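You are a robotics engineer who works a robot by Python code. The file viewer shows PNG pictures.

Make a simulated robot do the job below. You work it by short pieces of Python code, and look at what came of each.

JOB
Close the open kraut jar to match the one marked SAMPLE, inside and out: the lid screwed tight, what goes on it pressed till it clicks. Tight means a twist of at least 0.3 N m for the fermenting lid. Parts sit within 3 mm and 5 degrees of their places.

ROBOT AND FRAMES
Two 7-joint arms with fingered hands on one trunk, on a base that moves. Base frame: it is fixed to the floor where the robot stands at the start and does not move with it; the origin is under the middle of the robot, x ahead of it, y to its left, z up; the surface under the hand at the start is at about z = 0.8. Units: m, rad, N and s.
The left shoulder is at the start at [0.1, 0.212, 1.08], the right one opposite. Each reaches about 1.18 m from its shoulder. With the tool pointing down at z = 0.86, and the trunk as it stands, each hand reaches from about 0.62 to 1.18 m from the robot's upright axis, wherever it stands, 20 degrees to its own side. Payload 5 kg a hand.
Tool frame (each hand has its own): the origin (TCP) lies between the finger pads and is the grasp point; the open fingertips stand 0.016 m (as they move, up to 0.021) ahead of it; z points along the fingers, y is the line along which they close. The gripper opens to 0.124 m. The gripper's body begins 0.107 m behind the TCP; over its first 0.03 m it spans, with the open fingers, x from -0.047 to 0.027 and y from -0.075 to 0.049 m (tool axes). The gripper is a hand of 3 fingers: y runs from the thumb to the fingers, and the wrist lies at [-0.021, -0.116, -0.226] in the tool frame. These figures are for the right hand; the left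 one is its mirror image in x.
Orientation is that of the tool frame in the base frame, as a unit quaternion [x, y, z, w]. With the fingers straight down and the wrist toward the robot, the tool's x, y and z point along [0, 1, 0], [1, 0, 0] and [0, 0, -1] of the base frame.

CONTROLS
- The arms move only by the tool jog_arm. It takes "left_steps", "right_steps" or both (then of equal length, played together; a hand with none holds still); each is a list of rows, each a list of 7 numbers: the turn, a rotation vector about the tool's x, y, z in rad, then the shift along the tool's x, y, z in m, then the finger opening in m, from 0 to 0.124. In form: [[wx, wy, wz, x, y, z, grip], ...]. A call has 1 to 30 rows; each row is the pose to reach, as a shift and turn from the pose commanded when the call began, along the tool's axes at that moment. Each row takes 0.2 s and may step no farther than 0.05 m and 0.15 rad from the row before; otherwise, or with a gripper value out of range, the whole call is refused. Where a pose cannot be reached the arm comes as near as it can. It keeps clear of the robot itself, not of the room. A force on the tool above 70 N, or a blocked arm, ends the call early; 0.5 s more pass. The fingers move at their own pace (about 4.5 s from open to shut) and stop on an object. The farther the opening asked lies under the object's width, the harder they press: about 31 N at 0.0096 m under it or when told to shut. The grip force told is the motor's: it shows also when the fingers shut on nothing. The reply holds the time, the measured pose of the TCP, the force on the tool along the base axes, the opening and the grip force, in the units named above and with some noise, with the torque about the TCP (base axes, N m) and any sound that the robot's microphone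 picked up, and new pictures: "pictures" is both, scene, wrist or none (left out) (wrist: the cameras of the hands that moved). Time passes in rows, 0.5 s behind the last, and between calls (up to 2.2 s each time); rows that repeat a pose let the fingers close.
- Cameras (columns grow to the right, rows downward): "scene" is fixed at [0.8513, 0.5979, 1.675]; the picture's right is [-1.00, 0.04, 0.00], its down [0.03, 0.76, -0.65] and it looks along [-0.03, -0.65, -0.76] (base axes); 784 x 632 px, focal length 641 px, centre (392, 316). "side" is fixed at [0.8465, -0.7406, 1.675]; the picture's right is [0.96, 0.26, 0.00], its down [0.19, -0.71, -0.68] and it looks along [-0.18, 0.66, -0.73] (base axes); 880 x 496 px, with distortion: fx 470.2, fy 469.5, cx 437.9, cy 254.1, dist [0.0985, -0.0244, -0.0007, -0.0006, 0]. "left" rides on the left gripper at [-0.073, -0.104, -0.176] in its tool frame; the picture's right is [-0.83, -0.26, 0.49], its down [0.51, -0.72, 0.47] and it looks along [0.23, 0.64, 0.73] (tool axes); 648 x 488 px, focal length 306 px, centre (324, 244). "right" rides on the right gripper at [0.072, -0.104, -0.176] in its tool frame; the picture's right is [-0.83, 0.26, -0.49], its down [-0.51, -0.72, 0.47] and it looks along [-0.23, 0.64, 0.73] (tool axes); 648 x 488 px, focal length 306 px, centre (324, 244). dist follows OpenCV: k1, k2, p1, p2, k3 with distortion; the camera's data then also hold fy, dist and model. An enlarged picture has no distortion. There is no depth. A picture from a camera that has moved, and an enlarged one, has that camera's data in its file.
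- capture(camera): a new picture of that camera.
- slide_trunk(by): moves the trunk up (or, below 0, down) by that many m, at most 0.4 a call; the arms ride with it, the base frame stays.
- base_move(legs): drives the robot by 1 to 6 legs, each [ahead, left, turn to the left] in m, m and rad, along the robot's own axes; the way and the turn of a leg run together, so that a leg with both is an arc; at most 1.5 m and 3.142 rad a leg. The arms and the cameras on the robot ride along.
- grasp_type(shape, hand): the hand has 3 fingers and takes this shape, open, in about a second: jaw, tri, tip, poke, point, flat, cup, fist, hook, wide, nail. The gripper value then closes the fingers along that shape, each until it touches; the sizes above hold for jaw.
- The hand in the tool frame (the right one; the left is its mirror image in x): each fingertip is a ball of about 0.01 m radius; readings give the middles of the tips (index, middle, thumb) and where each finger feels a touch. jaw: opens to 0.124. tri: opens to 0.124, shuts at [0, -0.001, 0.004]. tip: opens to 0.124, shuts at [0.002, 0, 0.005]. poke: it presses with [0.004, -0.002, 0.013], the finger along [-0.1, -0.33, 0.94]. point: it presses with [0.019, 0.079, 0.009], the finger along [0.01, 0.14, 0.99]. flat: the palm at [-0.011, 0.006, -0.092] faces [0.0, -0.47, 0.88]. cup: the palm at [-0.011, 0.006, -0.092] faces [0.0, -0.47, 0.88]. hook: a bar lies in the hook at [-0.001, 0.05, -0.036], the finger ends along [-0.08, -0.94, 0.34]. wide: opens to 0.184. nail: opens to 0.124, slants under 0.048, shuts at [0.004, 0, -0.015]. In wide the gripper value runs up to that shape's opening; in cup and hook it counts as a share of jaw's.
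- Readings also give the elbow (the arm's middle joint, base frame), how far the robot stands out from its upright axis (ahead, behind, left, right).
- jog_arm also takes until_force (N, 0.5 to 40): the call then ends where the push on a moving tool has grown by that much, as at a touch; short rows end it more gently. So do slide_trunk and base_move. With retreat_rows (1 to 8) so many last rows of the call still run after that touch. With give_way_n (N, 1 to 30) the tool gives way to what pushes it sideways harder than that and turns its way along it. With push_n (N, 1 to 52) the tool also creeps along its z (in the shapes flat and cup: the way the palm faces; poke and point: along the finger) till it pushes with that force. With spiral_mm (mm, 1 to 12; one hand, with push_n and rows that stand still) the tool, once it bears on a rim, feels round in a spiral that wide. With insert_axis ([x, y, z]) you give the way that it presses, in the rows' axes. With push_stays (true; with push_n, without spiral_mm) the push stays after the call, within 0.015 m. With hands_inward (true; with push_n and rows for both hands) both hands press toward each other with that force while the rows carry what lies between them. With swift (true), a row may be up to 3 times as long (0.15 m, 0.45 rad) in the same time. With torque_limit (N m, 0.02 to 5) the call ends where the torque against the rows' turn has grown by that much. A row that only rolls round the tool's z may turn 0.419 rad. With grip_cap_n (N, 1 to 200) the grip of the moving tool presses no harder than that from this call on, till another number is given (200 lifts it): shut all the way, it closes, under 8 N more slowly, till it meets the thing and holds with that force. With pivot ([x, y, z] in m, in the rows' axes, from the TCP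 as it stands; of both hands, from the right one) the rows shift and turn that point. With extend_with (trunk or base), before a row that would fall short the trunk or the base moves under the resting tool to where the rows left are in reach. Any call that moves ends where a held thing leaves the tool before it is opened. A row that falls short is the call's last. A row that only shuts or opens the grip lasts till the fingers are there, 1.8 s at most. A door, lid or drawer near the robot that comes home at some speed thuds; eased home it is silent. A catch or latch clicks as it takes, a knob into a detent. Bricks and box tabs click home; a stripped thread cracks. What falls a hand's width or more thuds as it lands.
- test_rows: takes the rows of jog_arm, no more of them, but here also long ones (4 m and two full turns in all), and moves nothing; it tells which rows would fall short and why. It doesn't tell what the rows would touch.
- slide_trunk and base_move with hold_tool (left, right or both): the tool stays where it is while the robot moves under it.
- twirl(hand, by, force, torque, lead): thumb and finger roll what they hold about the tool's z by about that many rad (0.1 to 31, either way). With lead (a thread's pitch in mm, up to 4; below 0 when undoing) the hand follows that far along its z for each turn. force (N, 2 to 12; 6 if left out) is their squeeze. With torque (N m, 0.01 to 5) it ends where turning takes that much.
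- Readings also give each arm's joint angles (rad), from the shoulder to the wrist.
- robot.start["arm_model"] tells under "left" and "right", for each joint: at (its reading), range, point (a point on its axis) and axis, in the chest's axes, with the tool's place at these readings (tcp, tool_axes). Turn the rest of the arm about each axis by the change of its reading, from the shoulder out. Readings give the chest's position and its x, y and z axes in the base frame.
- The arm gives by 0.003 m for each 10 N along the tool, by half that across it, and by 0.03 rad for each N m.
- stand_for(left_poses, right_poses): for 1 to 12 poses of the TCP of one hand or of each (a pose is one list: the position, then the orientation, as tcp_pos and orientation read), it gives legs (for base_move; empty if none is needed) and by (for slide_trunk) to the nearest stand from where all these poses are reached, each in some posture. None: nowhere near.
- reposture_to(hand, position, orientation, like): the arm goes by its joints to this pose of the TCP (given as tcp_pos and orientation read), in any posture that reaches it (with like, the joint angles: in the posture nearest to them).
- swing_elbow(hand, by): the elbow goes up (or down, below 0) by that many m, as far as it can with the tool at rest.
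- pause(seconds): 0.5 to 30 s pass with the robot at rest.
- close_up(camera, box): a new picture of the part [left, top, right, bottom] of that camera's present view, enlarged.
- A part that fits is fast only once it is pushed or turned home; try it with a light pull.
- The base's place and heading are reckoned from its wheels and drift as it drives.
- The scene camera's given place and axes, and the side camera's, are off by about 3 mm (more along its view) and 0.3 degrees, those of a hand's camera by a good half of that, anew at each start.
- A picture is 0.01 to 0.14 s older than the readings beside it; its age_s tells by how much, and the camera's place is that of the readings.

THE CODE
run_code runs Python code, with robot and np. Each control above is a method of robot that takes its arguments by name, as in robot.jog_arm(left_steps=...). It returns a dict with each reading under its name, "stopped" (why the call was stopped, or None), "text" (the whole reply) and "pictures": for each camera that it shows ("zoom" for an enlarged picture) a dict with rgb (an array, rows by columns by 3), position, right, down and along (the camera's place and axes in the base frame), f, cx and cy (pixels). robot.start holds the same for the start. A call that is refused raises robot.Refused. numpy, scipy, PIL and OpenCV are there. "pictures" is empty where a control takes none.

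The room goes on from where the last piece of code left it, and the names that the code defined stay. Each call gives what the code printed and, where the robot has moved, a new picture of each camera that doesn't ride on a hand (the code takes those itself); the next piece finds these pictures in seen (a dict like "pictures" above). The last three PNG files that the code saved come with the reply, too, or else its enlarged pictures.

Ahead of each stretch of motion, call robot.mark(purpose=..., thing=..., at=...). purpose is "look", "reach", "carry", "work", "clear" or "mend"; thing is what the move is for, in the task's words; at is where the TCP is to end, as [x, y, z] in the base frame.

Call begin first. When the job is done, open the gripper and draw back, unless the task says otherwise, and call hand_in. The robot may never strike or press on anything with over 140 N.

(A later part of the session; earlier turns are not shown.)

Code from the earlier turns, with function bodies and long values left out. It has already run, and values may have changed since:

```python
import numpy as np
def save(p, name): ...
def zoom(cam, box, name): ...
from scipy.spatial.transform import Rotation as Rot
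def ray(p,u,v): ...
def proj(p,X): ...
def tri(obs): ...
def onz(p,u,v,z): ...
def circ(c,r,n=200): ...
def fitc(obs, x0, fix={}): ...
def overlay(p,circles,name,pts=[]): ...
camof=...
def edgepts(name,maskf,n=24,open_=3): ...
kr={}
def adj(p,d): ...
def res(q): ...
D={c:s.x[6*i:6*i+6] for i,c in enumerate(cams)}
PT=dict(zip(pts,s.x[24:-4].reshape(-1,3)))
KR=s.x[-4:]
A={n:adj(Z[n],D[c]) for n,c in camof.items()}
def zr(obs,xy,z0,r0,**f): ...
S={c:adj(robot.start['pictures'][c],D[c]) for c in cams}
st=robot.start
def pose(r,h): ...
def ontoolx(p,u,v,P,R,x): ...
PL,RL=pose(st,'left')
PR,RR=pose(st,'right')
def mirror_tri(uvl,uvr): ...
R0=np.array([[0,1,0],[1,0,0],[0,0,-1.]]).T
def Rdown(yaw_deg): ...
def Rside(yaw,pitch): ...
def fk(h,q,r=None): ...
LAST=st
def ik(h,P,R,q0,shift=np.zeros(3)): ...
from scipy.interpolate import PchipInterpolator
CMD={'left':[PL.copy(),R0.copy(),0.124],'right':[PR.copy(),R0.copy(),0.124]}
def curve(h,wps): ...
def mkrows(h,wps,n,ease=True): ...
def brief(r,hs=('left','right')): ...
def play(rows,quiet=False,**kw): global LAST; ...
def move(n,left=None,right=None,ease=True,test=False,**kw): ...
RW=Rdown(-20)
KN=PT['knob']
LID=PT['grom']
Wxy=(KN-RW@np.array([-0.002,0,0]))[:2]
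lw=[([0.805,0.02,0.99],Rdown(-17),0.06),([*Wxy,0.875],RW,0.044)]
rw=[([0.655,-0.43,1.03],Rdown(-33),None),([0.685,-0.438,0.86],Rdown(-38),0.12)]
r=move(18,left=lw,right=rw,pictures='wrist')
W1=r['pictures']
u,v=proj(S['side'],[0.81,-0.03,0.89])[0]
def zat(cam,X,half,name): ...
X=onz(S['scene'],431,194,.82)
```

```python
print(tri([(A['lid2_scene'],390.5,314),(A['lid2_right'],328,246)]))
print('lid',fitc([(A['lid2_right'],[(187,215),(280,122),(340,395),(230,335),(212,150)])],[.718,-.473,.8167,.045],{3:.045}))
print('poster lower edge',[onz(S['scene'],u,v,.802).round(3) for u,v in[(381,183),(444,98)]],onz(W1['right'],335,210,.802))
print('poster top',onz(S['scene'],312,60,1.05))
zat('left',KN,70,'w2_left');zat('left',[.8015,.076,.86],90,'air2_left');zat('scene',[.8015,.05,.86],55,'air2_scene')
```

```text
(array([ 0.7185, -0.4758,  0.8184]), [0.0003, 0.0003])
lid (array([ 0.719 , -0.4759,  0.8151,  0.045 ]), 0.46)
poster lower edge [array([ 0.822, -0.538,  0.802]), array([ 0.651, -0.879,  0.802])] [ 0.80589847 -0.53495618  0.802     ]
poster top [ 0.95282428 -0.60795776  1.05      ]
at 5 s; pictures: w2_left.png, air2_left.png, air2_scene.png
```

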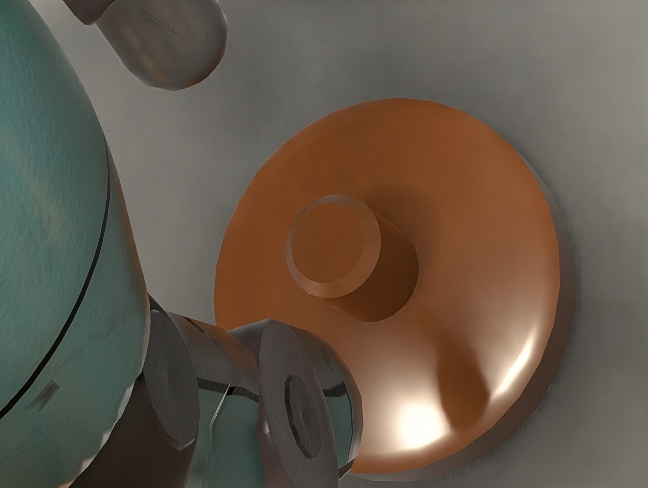

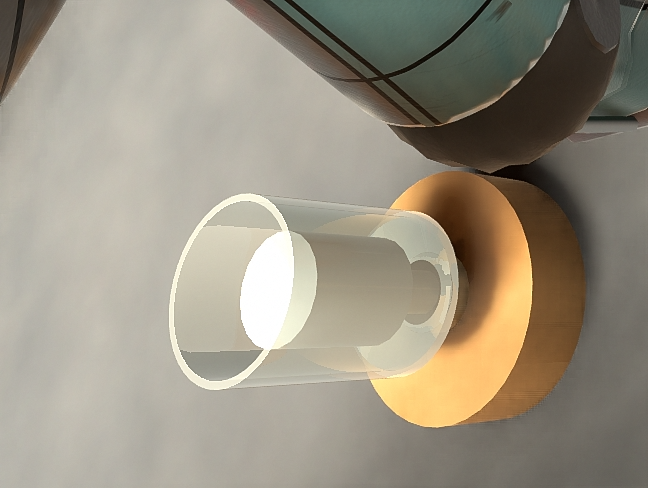

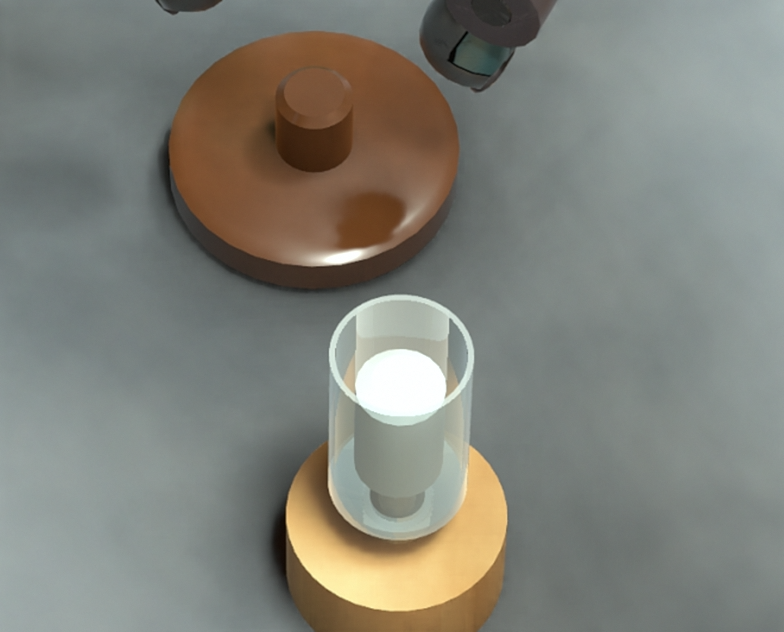

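```python
print('knob',tri([(A['w2_left'],329,243),(A['w_scene'],397,199),(A['w_side'],428,349),(A['w_right'],492,335)]), tri([(A['air2_scene'],314,93),(A['w_side'],428,349)]))
print('disc',fitc([(A['w2_left'],[(215,290),(400,98),(560,270),(400,473),(270,163),(500,407)])],[.814,-.03,.813,.034],{3:.034}))
print('disc bottom',fitc([(A['w2_left'],[(577,290),(420,482),(530,409)])],[.814,-.03,.813,.034],{0:.8135,1:-.031,3:.034}))
print('air',tri([(A['air2_left'],231.5,291),(A['air2_scene'],402,355),(A['w_side'],454.5,67),(A['w_right'],136,100)]))
print('lid bottom',fitc([(A['lid2_right'],[(165,255),(310,411),(220,372)])],[.718,-.473,.80,.045],{0:.719,1:-.4759,3:.0453}))
```

```text
knob (array([ 0.8141, -0.03  ,  0.8336]), [0.0006, 0.0001, 0.0001, 0.0006]) (array([ 0.8142, -0.03  ,  0.8334]), [0.0, 0.0])
disc (array([ 0.8158, -0.0301,  0.8093,  0.034 ]), 0.57)
disc bottom (array([ 0.8135, -0.031 ,  0.8063,  0.034 ]), 0.39)
air (array([0.8014, 0.0764, 0.8848]), [0.0008, 0.0, 0.0005, 0.0004])
lid bottom (array([ 0.719 , -0.4759,  0.7979,  0.0453]), 0.27)
at 5 s; pictures: none, as the robot has not moved
```

```python
def camT(p): return np.array(p['position']),np.array([p['right'],p['down'],p['along']]).T
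MOUNT={}
for h in('left','right'):
    ms=[]
    for rr in (st,r):
        P,R=pose(rr,h);c,C=camT(rr['pictures'][h]);ms.append((R.T@(c-P),R.T@C))
    print(h,ms[0][0],ms[1][0])
    MOUNT[h]=(np.mean([m[0] for m in ms],0),Rot.from_matrix([m[1] for m in ms]).mean().as_matrix())
def tcp_of(p,h):
    c,C=camT(p);R=Rot.from_matrix(C).as_matrix()@MOUNT[h][1].T;return c-R@MOUNT[h][0],R
def now(h): return tcp_of(robot.capture(camera=h)['pictures'][h],h)
for h in('left','right'):
    P,R=now(h);print(h,P.round(4),CMD[h][0].round(4),np.degrees(Rot.from_matrix(R@CMD[h][1].T).as_rotvec()).round(2))
```

```text
left [-0.0717988  -0.10474831 -0.1772471 ] [-0.07267838 -0.10329632 -0.17641492]
right [ 0.0724     -0.10469576 -0.17839688] [ 0.0730442  -0.10369544 -0.1763    ]
left [ 0.8142 -0.0278  0.875 ] [ 0.8149 -0.0279  0.875 ] [0.03 0.06 0.16]
right [ 0.6844 -0.4401  0.8599] [ 0.685 -0.438  0.86 ] [-0.    0.02  0.21]
at 5 s; pictures: none, as the robot has not moved
```

```python
for h in('left','right'):
    P,R=pose(r,h);c,C=camT(r['pictures'][h]);MOUNT[h]=(R.T@(c-P),Rot.from_matrix(R.T@C).as_matrix())
    print(h,[now(h)[0].round(4) for i in range(2)],P)
def sync(h,r=None):
    P,R=pose(r or LAST,h);CMD[h][0]=P;CMD[h][1]=R
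sync('left');sync('right')
RW=Rdown(-20);RLid=Rdown(-38);KN=np.array([.8141,-.030,.8335]);LID=np.array([.7187,-.4758,.8184])
Wg=np.r_[(KN-RW@np.array([-0.0008,-0.0008,0]))[:2],0.8335]
Lg=np.r_[(LID-RLid@np.array([-0.002,-0.001,0]))[:2],0.8155]
robot.mark(purpose='reach',thing='the weight (left hand) and the fermenting lid (right hand)',at=Wg.tolist())
r=move(10,left=[(Wg+[0,0,0.02],RW,0.036),(Wg,RW,0.030)],right=[(Lg+[0,0,0.027],RLid,0.114),(Lg,RLid,0.106)])
zat('left',KN,80,'g_left');zat('scene',KN,40,'g_scene');zat('scene',LID,50,'g2_scene')
```

```text
left [array([ 0.8136, -0.0268,  0.8754]), array([ 0.8136, -0.0268,  0.8754])] [ 0.8132 -0.0268  0.8757]
right [array([ 0.6842, -0.44  ,  0.861 ]), array([ 0.6842, -0.44  ,  0.861 ])] [ 0.6841 -0.4399  0.8609]
t 7.8 stopped: None {}
  left [ 0.817  -0.0307  0.8318] rot [-20.36  -0.04  -0.25] {'wrist_force': [-0.7, 0.2, -0.2], 'torque': [0.0, 0.07, -0.02], 'gripper_width': 0.0322, 'grasp_force': 0.0, 'fingertips': [[-0.0021, 0.0249, 0.0051], [0.0127, -0.0044, -0.0554], [-0.0004, -0.026, 0.003]], 'joint angles': [1.813, 0.473, -1.101, 1.759, 0.817, -1.426, 0.757], "joints allow a turn about the tool's z of": [3.491, -2.443]}
  right [ 0.721  -0.472   0.8172] rot [-38.3   0.   -0. ] {'wrist_force': [0.1, 0.4, 2.3], 'torque': [-0.1, -0.09, -0.02], 'gripper_width': 0.1049, 'grasp_force': 0.1, 'fingertips': [[0.0079, 0.0617, 0.005], [-0.0156, 0.0636, 0.0052], [-0.0003, -0.0622, 0.0042]], 'touch': [None, [-0.0116, 0.0649, 0.0175], None], 'joint angles': [1.78, 1.306, -1.164, 2.0, -2.302, 1.464, -1.78], "joints allow a turn about the tool's z of": [5.061, -0.873]}
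at 8 s; pictures: scene, side, g_left.png, g_scene.png, g2_scene.png
```

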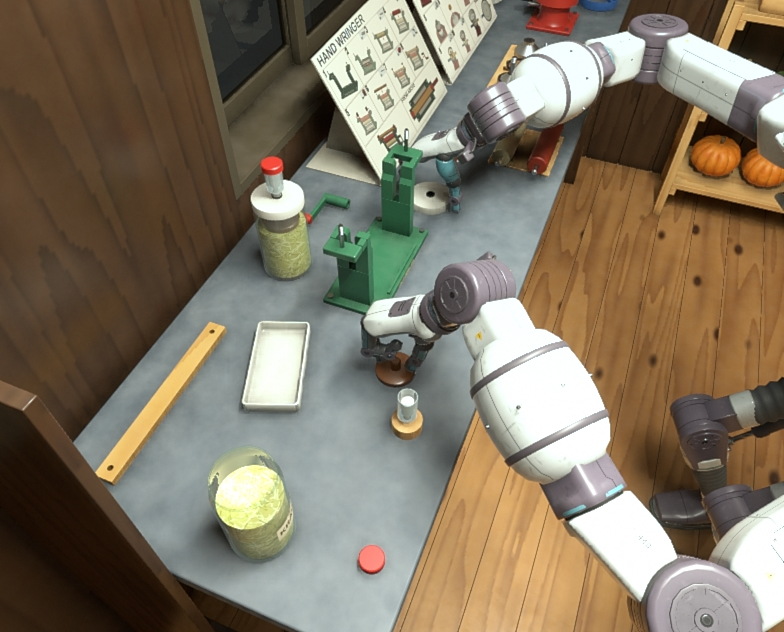

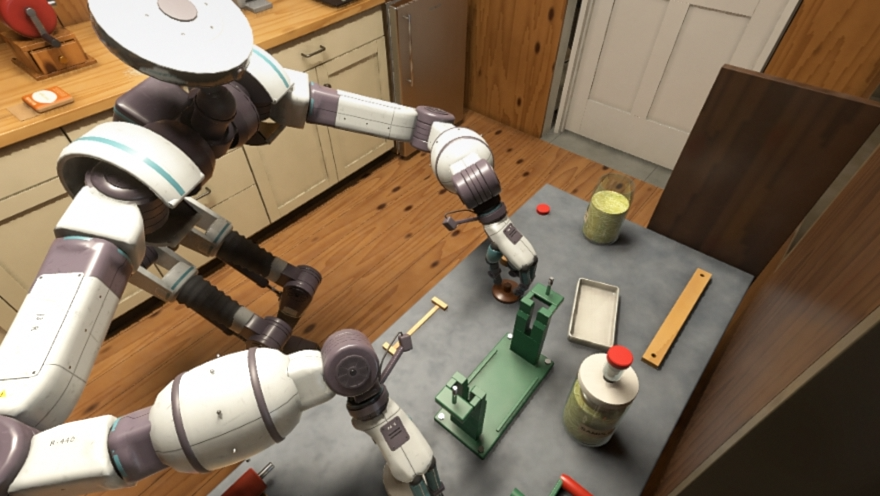

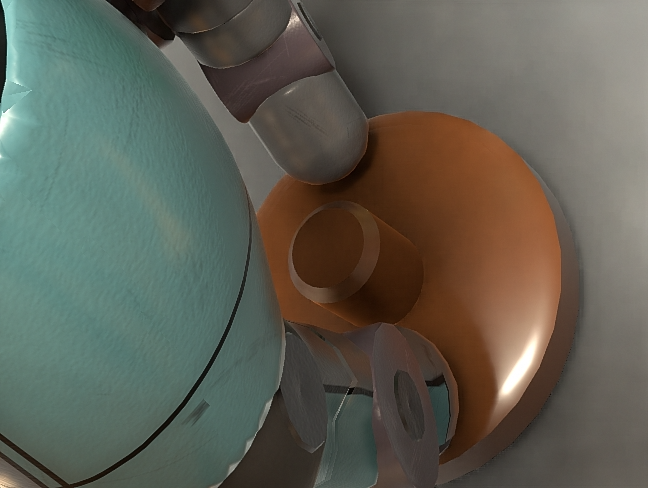

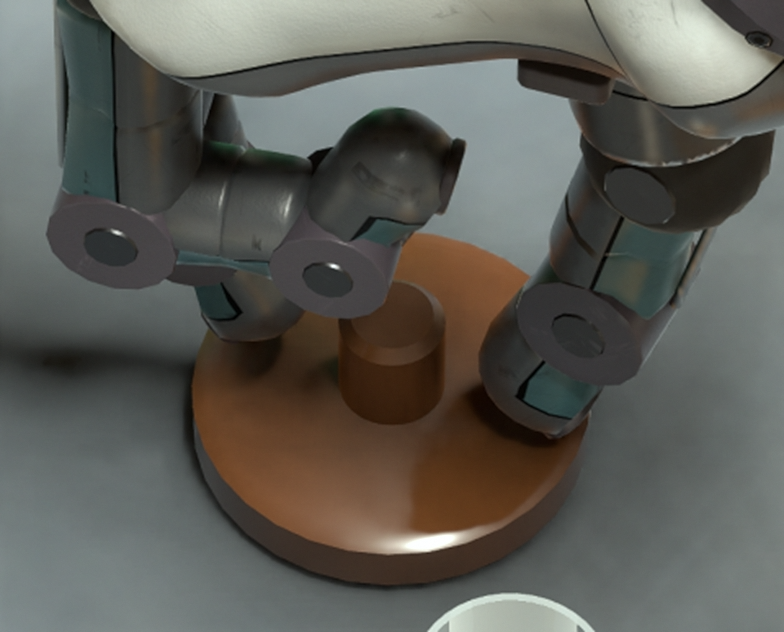

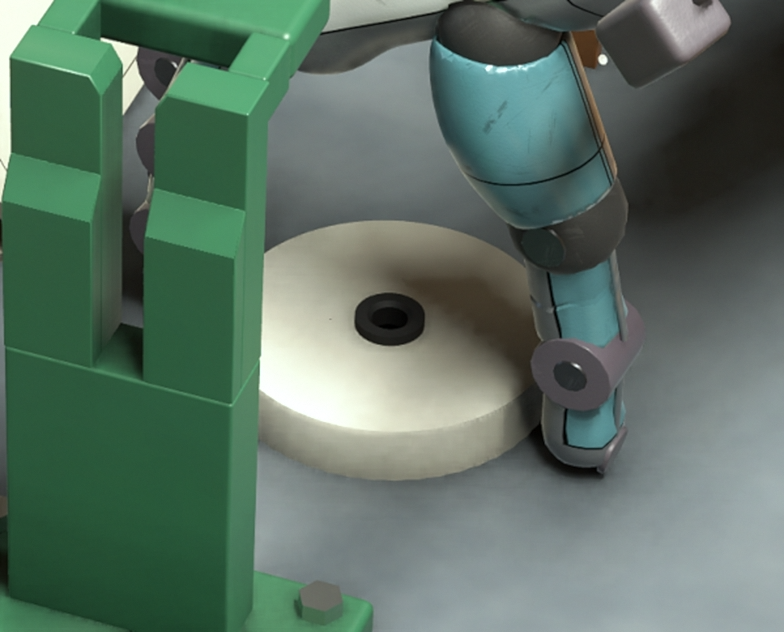

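```python
pl=CMD['left'][0]+[-0.0012,0.001,0.002];pr=CMD['right'][0]+[0,-0.001,0.002]
rl=np.r_[mkrows('left',[(pl,None,0.024)],2),np.tile(mkrows('left',[(pl,None,0.0)],1),(4,1))]
rr=np.r_[mkrows('right',[(pr,None,0.098)],2),np.tile(mkrows('right',[(pr,None,0.07)],1),(4,1))]
r=play({'left':rl,'right':rr},grip_cap_n=12)
zat('left',KN,80,'g_left');zat('scene',KN+[0,0,0.02],50,'g_scene');zat('right',LID,120,'g_right')
```

```text
t 10.5 stopped: None {}
  left [ 0.8155 -0.0307  0.8342] rot [-20.11   0.12  -0.23] {'wrist_force': [0.0, -0.4, -0.5], 'mean force': [-0.14, 0.02, -0.11], 'torque': [-0.02, -0.01, -0.02], 'gripper_width': 0.0138, 'grasp_force': 11.9, 'fingertips': [[-0.0026, 0.0171, 0.0054], [0.0118, -0.0041, -0.0713], [-0.0002, -0.0167, 0.0031]], 'touch': [[-0.0015, 0.0093, 0.0051], None, [-0.0003, -0.0083, 0.0042]], 'joint angles': [1.815, 0.476, -1.1, 1.765, 0.819, -1.429, 0.757], "joints allow a turn about the tool's z of": [3.491, -2.443]}
  right [ 0.7206 -0.4749  0.8166] rot [-38.3   0.   -0. ] {'wrist_force': [0.5, 0.2, -0.5], 'mean force': [0.01, -0.22, -0.14], 'torque': [-0.01, 0.0, -0.01], 'gripper_width': 0.0877, 'grasp_force': 12.0, 'fingertips': [[0.0072, 0.0536, 0.0048], [-0.0139, 0.053, 0.0051], [-0.0002, -0.0516, 0.0043]], 'touch': [[0.0065, 0.0465, 0.0054], [-0.0117, 0.0456, 0.0052], [0.0011, -0.0443, 0.0051]], 'joint angles': [1.78, 1.307, -1.164, 2.0, -2.302, 1.463, -1.782], "joints allow a turn about the tool's z of": [5.061, -0.873]}
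at 10 s; pictures: scene, side, g_left.png, g_scene.png, g_right.png
```

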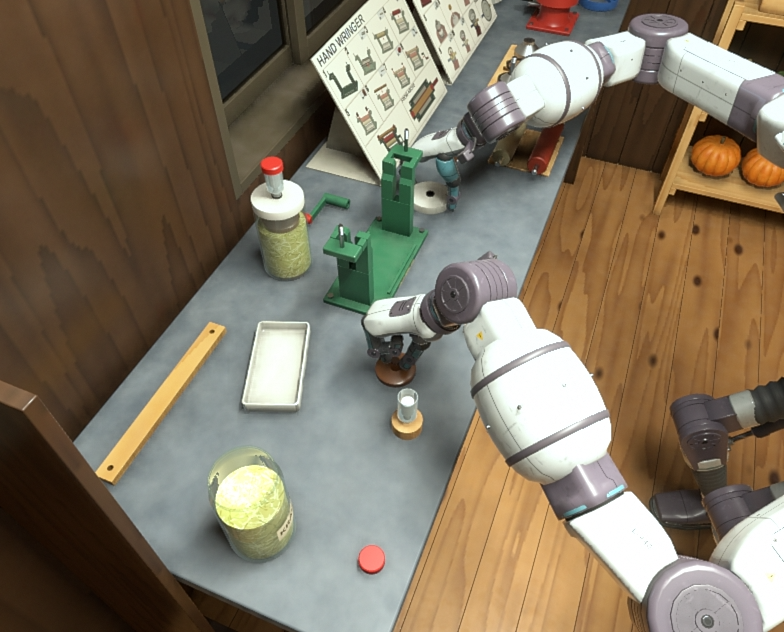

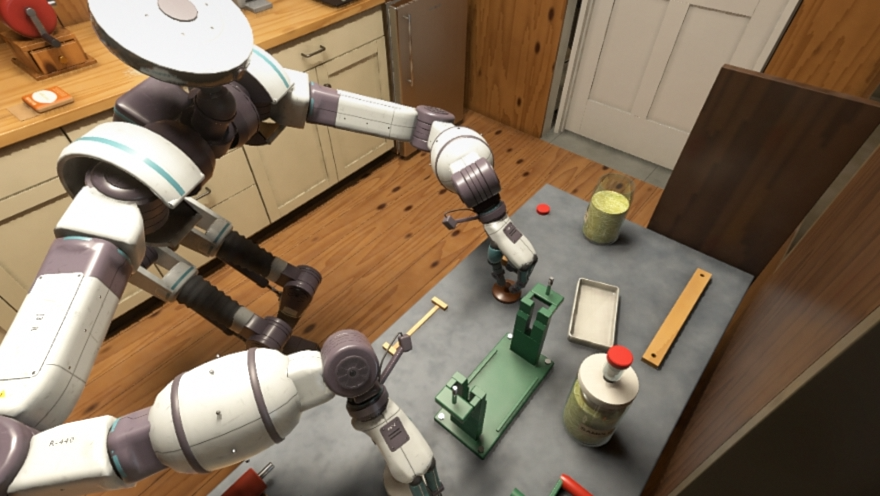

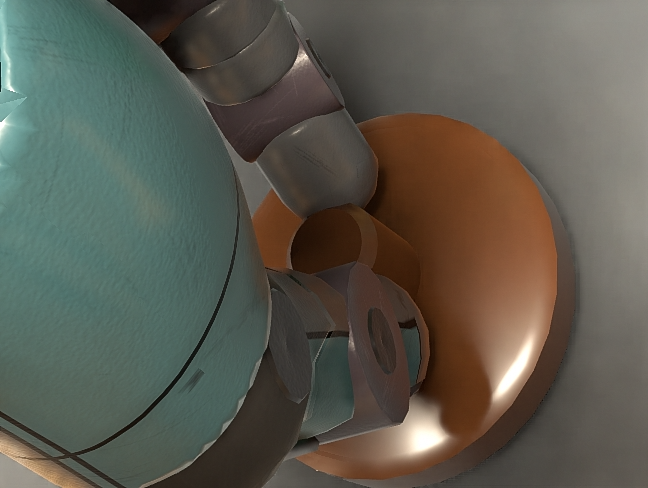

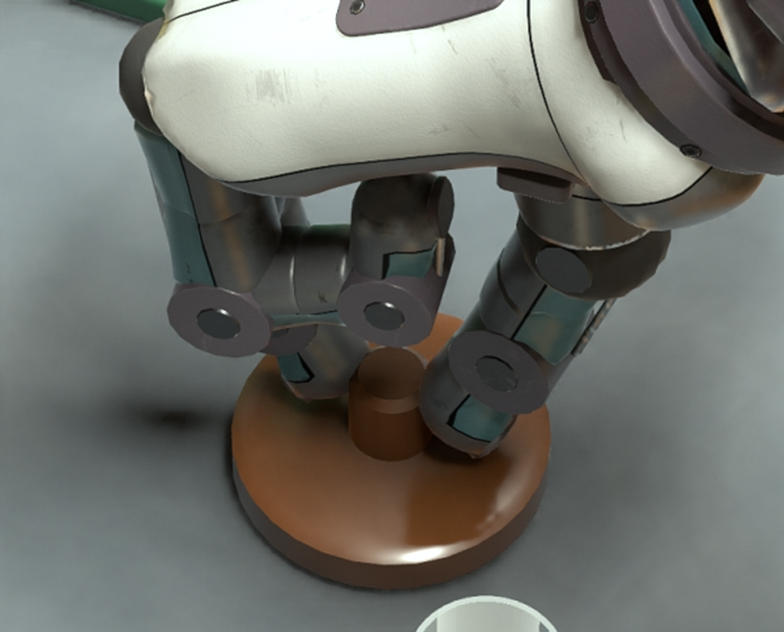

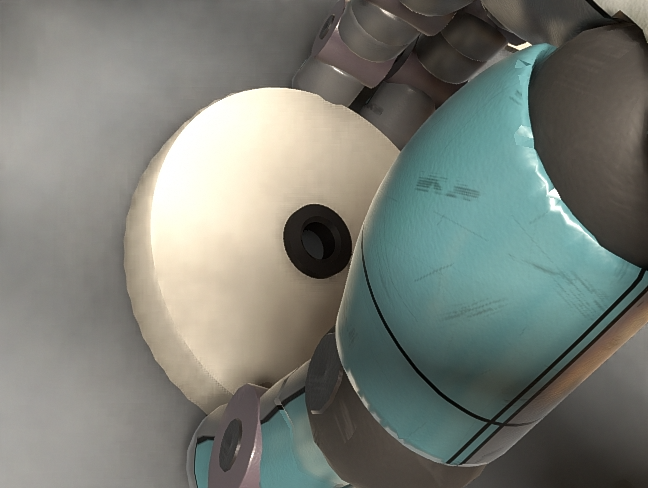

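```python
GRL=r
lw=[([0.817,-0.029,0.90],RW,None),([0.85,-0.005,1.03],RW,None)]
rw=[([0.712,-0.474,0.86],RLid,None),([0.675,-0.45,1.0],Rdown(-22),None),([0.69,-0.36,1.075],Rdown(5),None)]
t=move(14,left=lw,right=rw,test=True)
if 'every row is in reach' in t['text']:
    robot.mark(purpose='carry',thing='the weight and the fermenting lid, to the kraut jar',at=[1.013,0.2335,0.941])
    r=move(14,left=lw,right=rw)
    zat('scene',CMD['left'][0]+[0,0,0.02],70,'h_scene');zat('side',CMD['left'][0]+[0,0,0.02],75,'h_side');zat('scene',CMD['right'][0],70,'h2_scene')
```

```text
left max step 0.0 0.021
right max step 0.093 0.035
every row is in reach
left fingertips at the last pose, as now bent (base frame): [[0.867, -0.015, 1.024], [0.852, 0.007, 1.099], [0.837, 0.0, 1.026]]
right fingertips at the last pose, as now bent (base frame): [[0.744, -0.346, 1.069], [0.745, -0.369, 1.069], [0.64, -0.363, 1.07]]
t 13.7 stopped: None {}
  left [ 0.8516 -0.0064  1.0283] rot [-20.2    0.06  -0.32] {'wrist_force': [0.3, 0.4, -0.6], 'torque': [-0.02, -0.02, 0.0], 'gripper_width': 0.0138, 'grasp_force': 12.4, 'fingertips': [[-0.0026, 0.0171, 0.0054], [0.0127, -0.0019, -0.0702], [-0.0002, -0.0167, 0.0031]], 'touch': [[-0.0013, 0.0095, 0.0056], None, [0.0001, -0.0072, 0.0034]], 'joint angles': [2.061, 0.424, -0.977, 1.606, 1.018, -1.595, 0.632], "joints allow a turn about the tool's z of": [2.094, -2.443]}
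  right [ 0.6919 -0.3576  1.0737] rot [ 4.62 -0.08 -0.08] {'wrist_force': [-1.3, 0.2, -0.1], 'torque': [-0.02, 0.01, 0.03], 'gripper_width': 0.0877, 'grasp_force': 12.4, 'fingertips': [[0.0072, 0.0536, 0.0048], [-0.0139, 0.053, 0.0051], [-0.0002, -0.0516, 0.0043]], 'touch': [[0.0065, 0.0457, 0.0052], [-0.0132, 0.0453, 0.0051], [0.0003, -0.0434, 0.0049]], 'joint angles': [2.114, 1.218, -0.946, 2.012, -1.784, 1.566, -2.492], "joints allow a turn about the tool's z of": [1.571, -0.349]}
at 14 s; pictures: scene, side, h_scene.png, h_side.png, h2_scene.png
```

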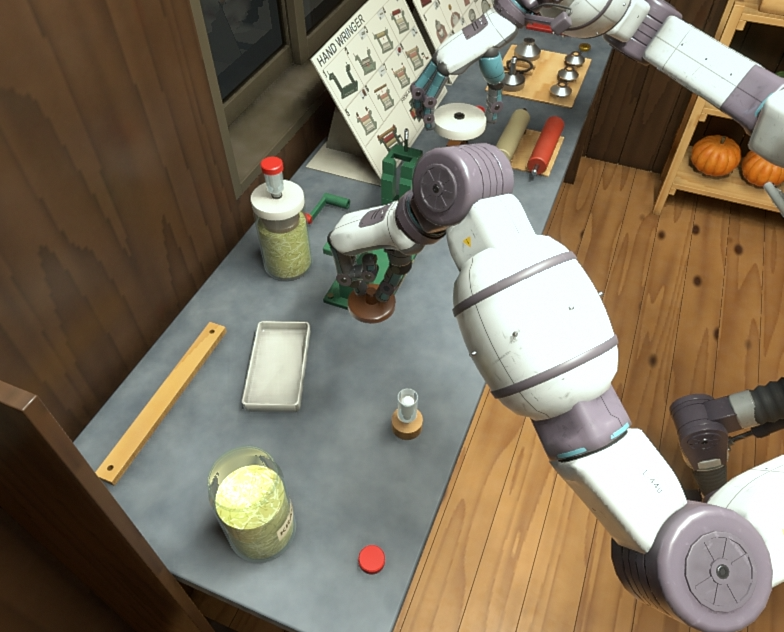

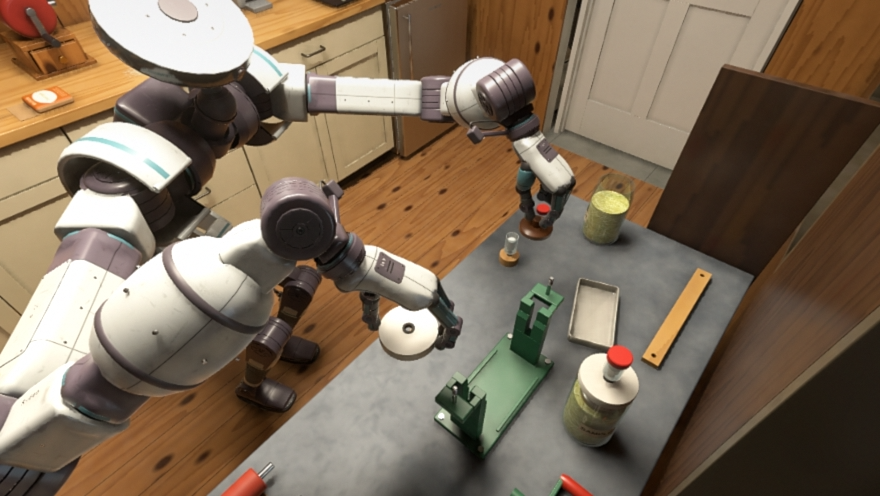

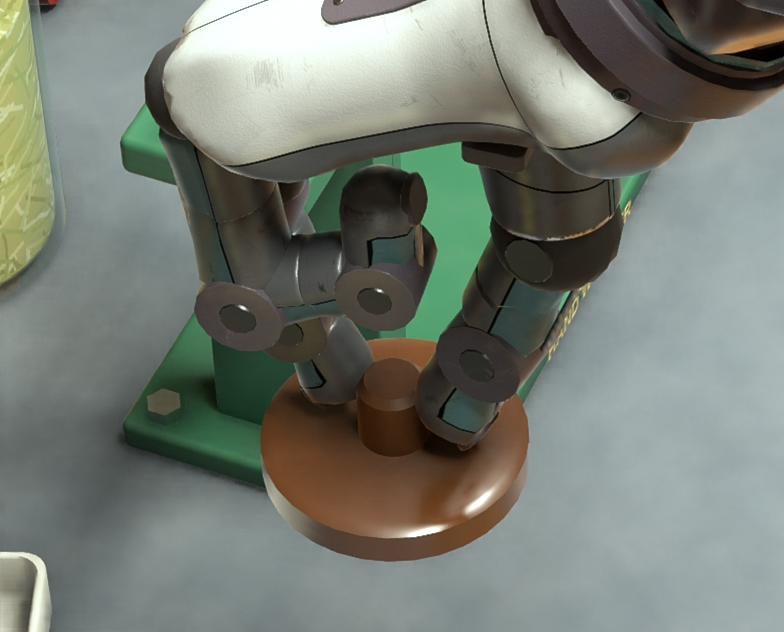

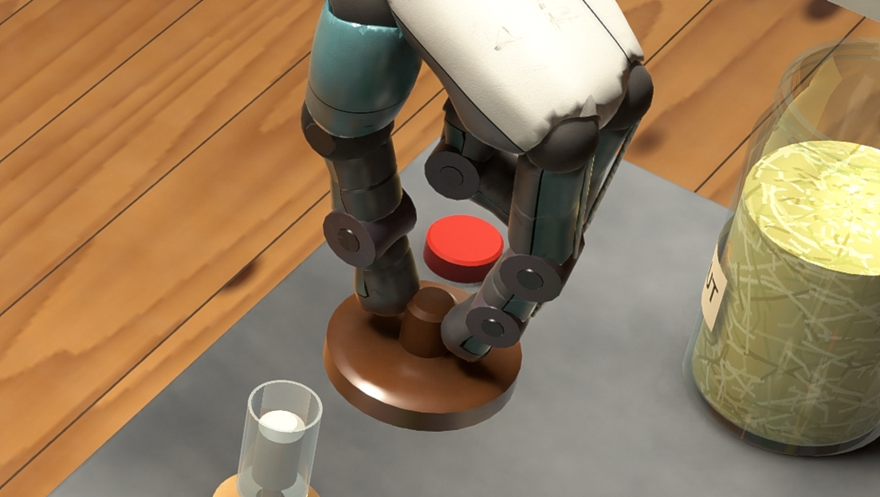

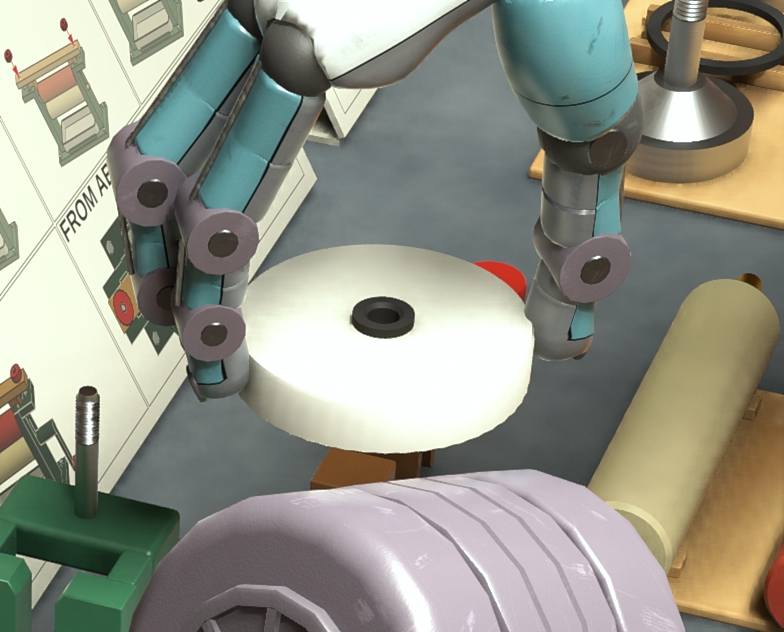

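```python
PL,RL=pose(r,'left');PR,RR=pose(r,'right');print(now('left')[0],now('right')[0])
X,e=tri([(A['h_scene'],390,378),(A['h_side'],431,299)]);print('knob',X,e,RL.T@(X-PL));KN_T=RL.T@(X-PL)
c=fitc([(A['h_scene'],[(261,440),(529,438),(393,539),(300,507),(490,506)]),(A['h_side'],[(326,340),(521,357),(420,408),(360,388)])],[.85,0,1.0,.034]);print('disc',c,RL.T@(c[0][:3]-PL))
for nm,uv,x in [('iPIP',(531,279),-.017),('iDIP',(493,327),-.014),('iMCP',(560,145),-.018),('tIP',(347,239),-.012),('tMCP',(316,132),-.014)]:
    print(nm,ontoolx(A['h_side'],*uv,PL,RL,x))
for nm,uv,x in [('mPIP',(237,318),.023),('mDIP',(374,301),.022),('iDIP',(290,335),.004),('tIP',(477,364),.012),('tMCP',(528,261),.014)]:
    print(nm,ontoolx(A['h_scene'],*uv,PL,RL,x))
print('rim inner',fitc([(A['rim_scene'],[(100,360),(400,68),(612,290),(330,549)])],[1.013,.2335,.962,.039],{2:.9625}),'outer',fitc([(A['rim_scene'],[(75,340),(400,40),(632,270),(330,566)])],[1.013,.2335,.962,.039],{2:.9625}))
zat('side',PR,60,'h2_side');zat('right',PR,120,'h2_right');zat('left',PL,80,'h_left')
```

```text
[ 0.85050241 -0.00549193  1.02837944] [ 0.69026996 -0.35866116  1.07384495]
knob [ 0.8501 -0.0056  1.0274] [0.0009, 0.0009] [ 0.00023774 -0.00168489  0.00089702]
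disc (array([ 0.8498, -0.0052,  1.0068,  0.0337]), 0.39) [ 0.00062426 -0.00212501  0.02149476]
iPIP [-0.017   0.0354 -0.0403]
iDIP [-0.014   0.0256 -0.0116]
iMCP [-0.018   0.0347 -0.0961]
tIP [-0.012  -0.0319 -0.02  ]
tMCP [-0.014  -0.0484 -0.0599]
mPIP [ 0.023   0.0289 -0.0333]
mDIP [ 0.022  -0.0055 -0.0491]
iDIP [ 0.004   0.0236 -0.0101]
tIP [ 0.012  -0.0273 -0.0246]
tMCP [ 0.014  -0.0404 -0.0654]
rim inner (array([1.0114, 0.2356, 0.9625, 0.0392]), 0.54) outer (array([1.0118, 0.2344, 0.9625, 0.0427]), 0.79)
at 14 s; pictures: h2_side.png, h2_right.png, h_left.png
```

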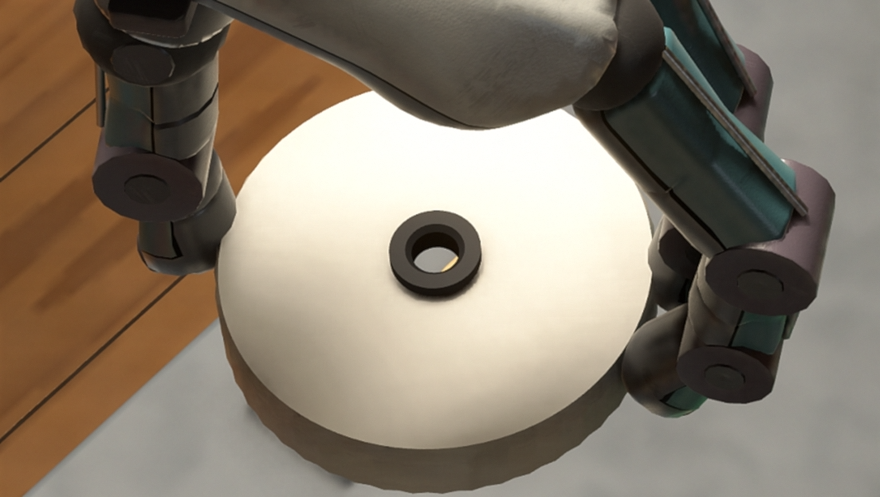

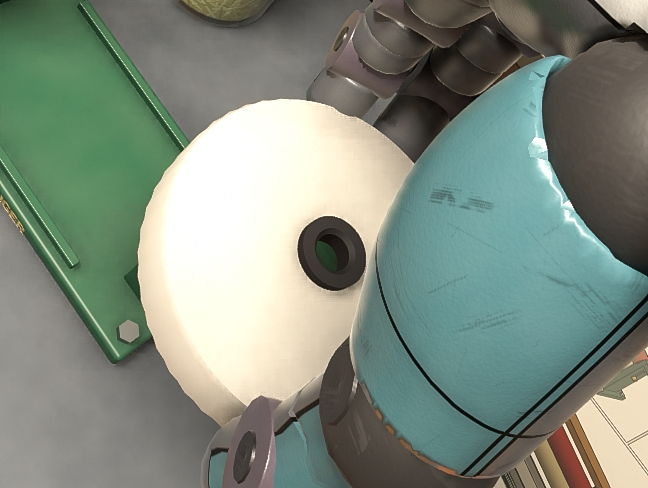

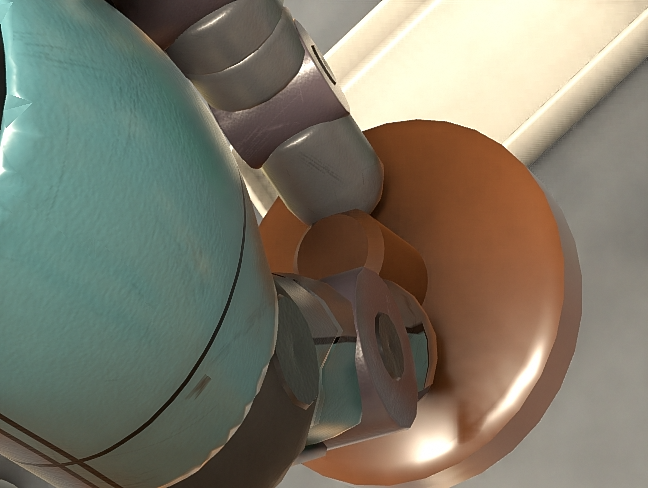

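```python
X,e=tri([(A['h2_scene'],383.5,313),(A['h2_side'],435,249)]);LID_T=RR.T@(X-PR);print('grommet in tool',X,e,LID_T)
o,d=ray(A['h2_right'],333,252.5);Pn,Rn=tcp_of(A['h2_right'],'right');o=Rn.T@(o-Pn);d=Rn.T@d;print('by hand cam',o+d*(LID_T[2]-o[2])/d[2])
BEF=r
robot.mark(purpose='carry',thing='the weight, to the kraut jar',at=[1.013,0.2335,0.944])
r=robot.base_move(legs=[[0.12,0.22,0.0]]);LAST=r;brief(r);print(r['robot x, y, heading'])
sync('left');sync('right')
zat('scene',[0.99,0.225,0.97],90,'i_scene');zat('side',[0.99,0.225,0.97],75,'i_side');zat('left',[1.0,0.23,0.97],130,'i_left')
```

```text
grommet in tool [ 0.6922 -0.3596  1.0765] [0.0006, 0.0006] [-0.00202178  0.00014172 -0.00279684]
by hand cam [-0.00091358 -0.00098862 -0.00279684]
t 16.1 stopped: None {}
  left [0.9728 0.2099 1.029 ] rot [-20.36   0.15  -0.38] {'wrist_force': [0.4, -0.2, -0.7], 'torque': [-0.04, 0.0, -0.04], 'gripper_width': 0.0138, 'grasp_force': 12.1, 'fingertips': [[-0.0026, 0.0171, 0.0054], [0.0127, -0.0019, -0.0702], [-0.0002, -0.0167, 0.0031]], 'touch': [[-0.0018, 0.0107, 0.0047], None, [0.0, -0.0087, 0.0041]], 'joint angles': [2.061, 0.424, -0.977, 1.606, 1.018, -1.595, 0.632]}
  right [ 0.812  -0.1419  1.0733] rot [ 4.46 -0.09 -0.24] {'wrist_force': [-0.7, -0.9, -0.7], 'torque': [0.02, 0.02, -0.03], 'gripper_width': 0.0867, 'grasp_force': 12.0, 'fingertips': [[0.0072, 0.0536, 0.0048], [-0.0139, 0.053, 0.0051], [0.0007, -0.0517, 0.0045]], 'touch': [[0.008, 0.0452, 0.0047], [-0.0135, 0.0454, 0.0048], [0.002, -0.044, 0.0045]], 'joint angles': [2.112, 1.22, -0.946, 2.012, -1.784, 1.566, -2.492]}
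[0.1176, 0.2122, 0.003]
at 16 s; pictures: scene, side, i_scene.png, i_side.png, i_left.png
```

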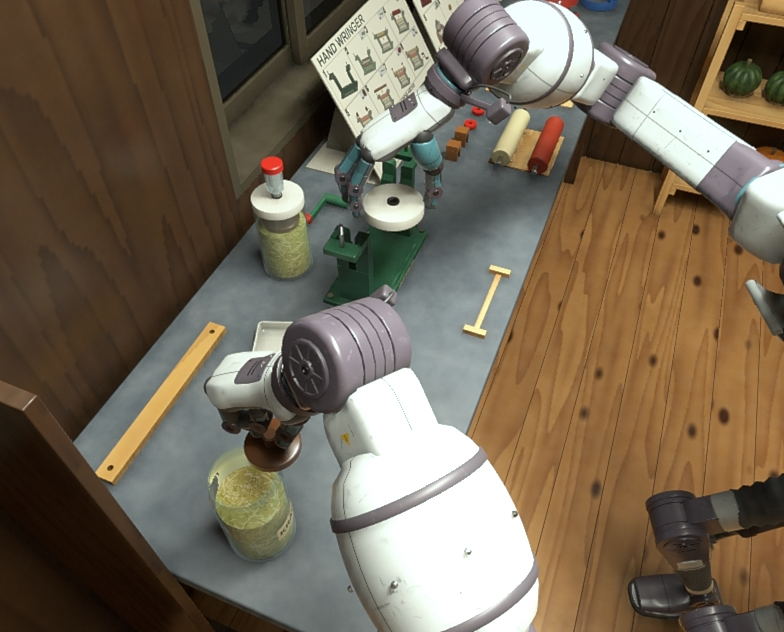

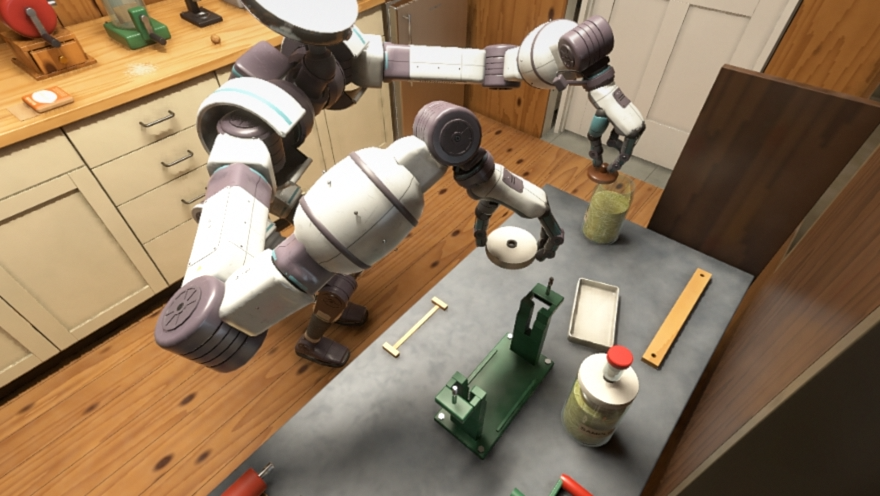

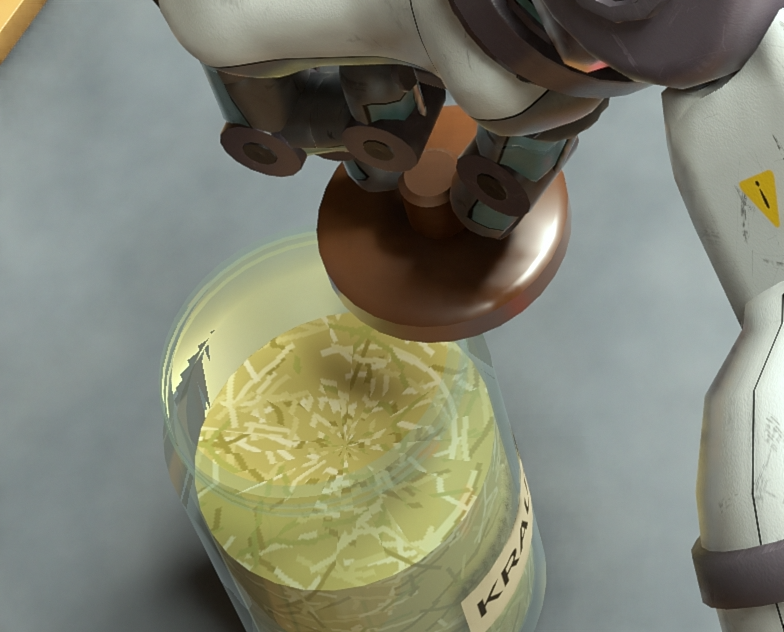

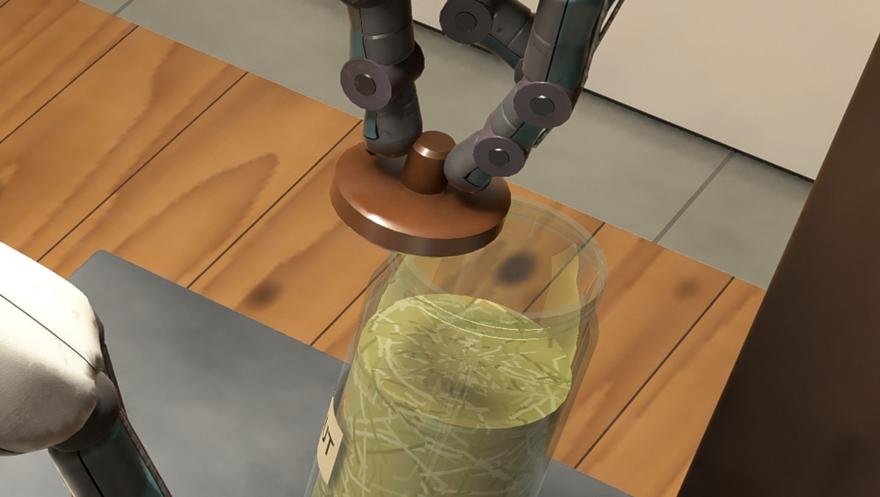

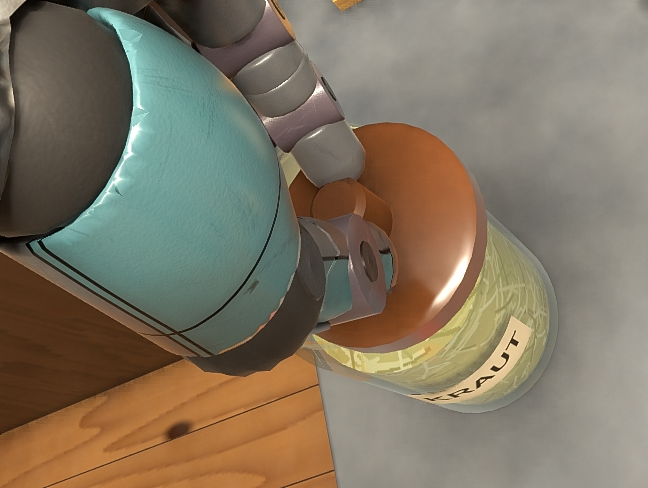

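```python
PL,RL=pose(r,'left');PR,RR=pose(r,'right');print(now('left')[0],now('right')[0])
X,e=tri([(A['i_scene'],428,172),(A['i_side'],435,142)]);print('knob',X,e,'pred',PL+RL@KN_T)
c=fitc([(A['i_scene'],[(317,235),(430,326),(567,200),(350,296)]),(A['i_side'],[(335,170),(511,205),(445,239),(380,222)])],[.97,0.2,1.0,.034]);print('disc',c)
print('kraut',fitc([(A['jar_scene'],kr['jar_scene']),(A['jar_side'],kr['jar_side'])],KR))
print('star',onz(A['i_scene'],343,447,.9095))
print('rim',fitc([(A['rim_scene'],[(75,340),(400,40),(632,270),(330,566)]),(A['i_side'],[(607,272),(530,322),(400,250),(540,206)]),(A['jar_side'],[(373,95),(460,46),(577,118),(500,167)])],[1.013,.2335,.962,.042]))
overlay(A['i_scene'],[[1.0125,.2345,.9625,.0425],[1.0125,.2345,.9625,.0392],[1.0125,.2345,.9095,.0435]],'o1.png');overlay(A['i_side'],[[1.0125,.2345,.9625,.0425],[1.0125,.2345,.9095,.0435]],'o2.png')
overlay(A['i_left'],[[1.0125,.2345,.81,.047],[1.0125,.2345,.9095,.0435]],'o3.png',[PL+RL@KN_T])
```

```text
[0.970784   0.20942372 1.02785021] [ 0.81185719 -0.14339829  1.07462379]
knob [0.9725 0.2138 1.0273] [0.0003, 0.0003] pred [0.97130077 0.21070315 1.02810153]
disc (array([0.9723, 0.2137, 1.0071, 0.0337]), 0.66)
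kraut (array([1.0129, 0.2334, 0.9096, 0.0436]), 0.55)
star [1.01245225 0.23434282 0.9095    ]
rim (array([1.0124, 0.2351, 0.964 , 0.0421]), 1.09)
at 16 s; pictures: o1.png, o2.png, o3.png
```

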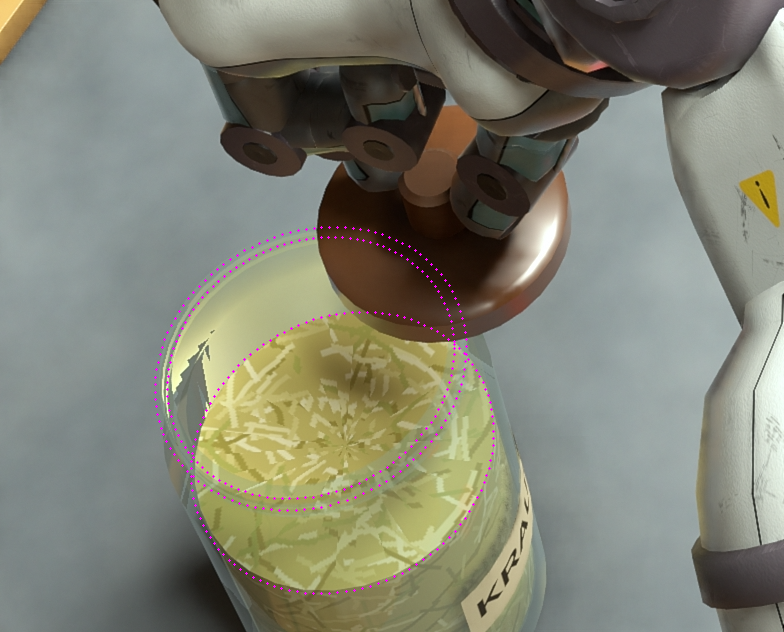

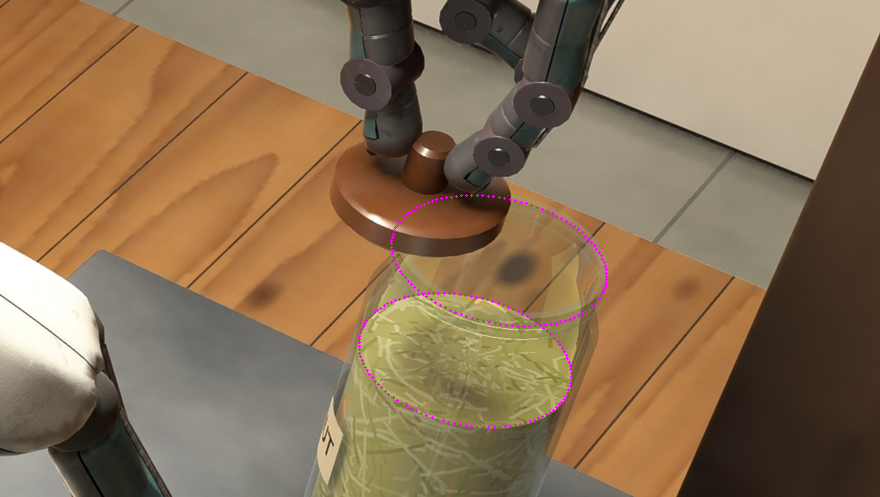

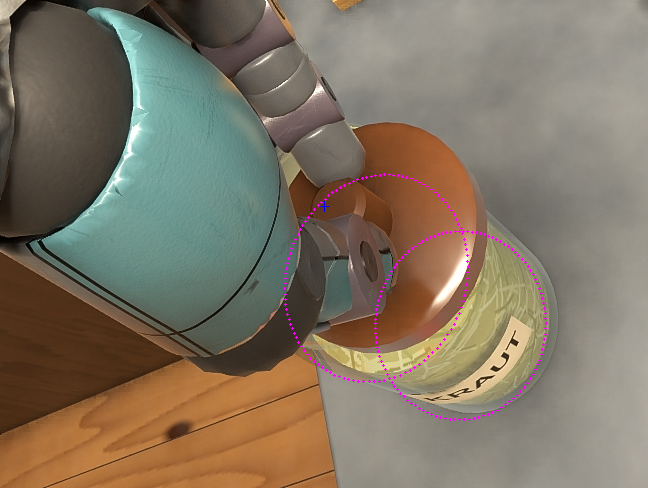

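```python
JARW=np.array([1.0125,0.2342])
P0=CMD['left'][0].copy();d=np.r_[JARW-[0.9724,0.2138],0]
Rl=CMD['left'][1]
r=move(7,left=[(P0+d*0.9+[0,0,-0.012],None,None),(P0+d+[0,0,-0.031],None,None)])
zat('scene',[1.01,0.234,0.97],75,'j_scene');zat('side',[1.01,0.234,0.97],65,'j_side')
```

```text
t 17.9 stopped: None {}
  left [1.013  0.2301 0.9976] rot [-2.036e+01 -1.000e-02 -4.100e-01] {'wrist_force': [-0.4, 0.4, -0.8], 'torque': [-0.02, -0.01, -0.03], 'gripper_width': 0.0138, 'grasp_force': 11.8, 'fingertips': [[-0.0026, 0.0171, 0.0054], [0.0127, -0.0019, -0.0702], [-0.0002, -0.0167, 0.0031]], 'touch': [[-0.0017, 0.0097, 0.0044], None, [-0.0004, -0.0073, 0.0037]], 'joint angles': [2.028, 0.428, -0.977, 1.515, 0.995, -1.524, 0.546], "joints allow a turn about the tool's z of": [1.92, -2.443]}
at 18 s; pictures: scene, side, j_scene.png, j_side.png
```

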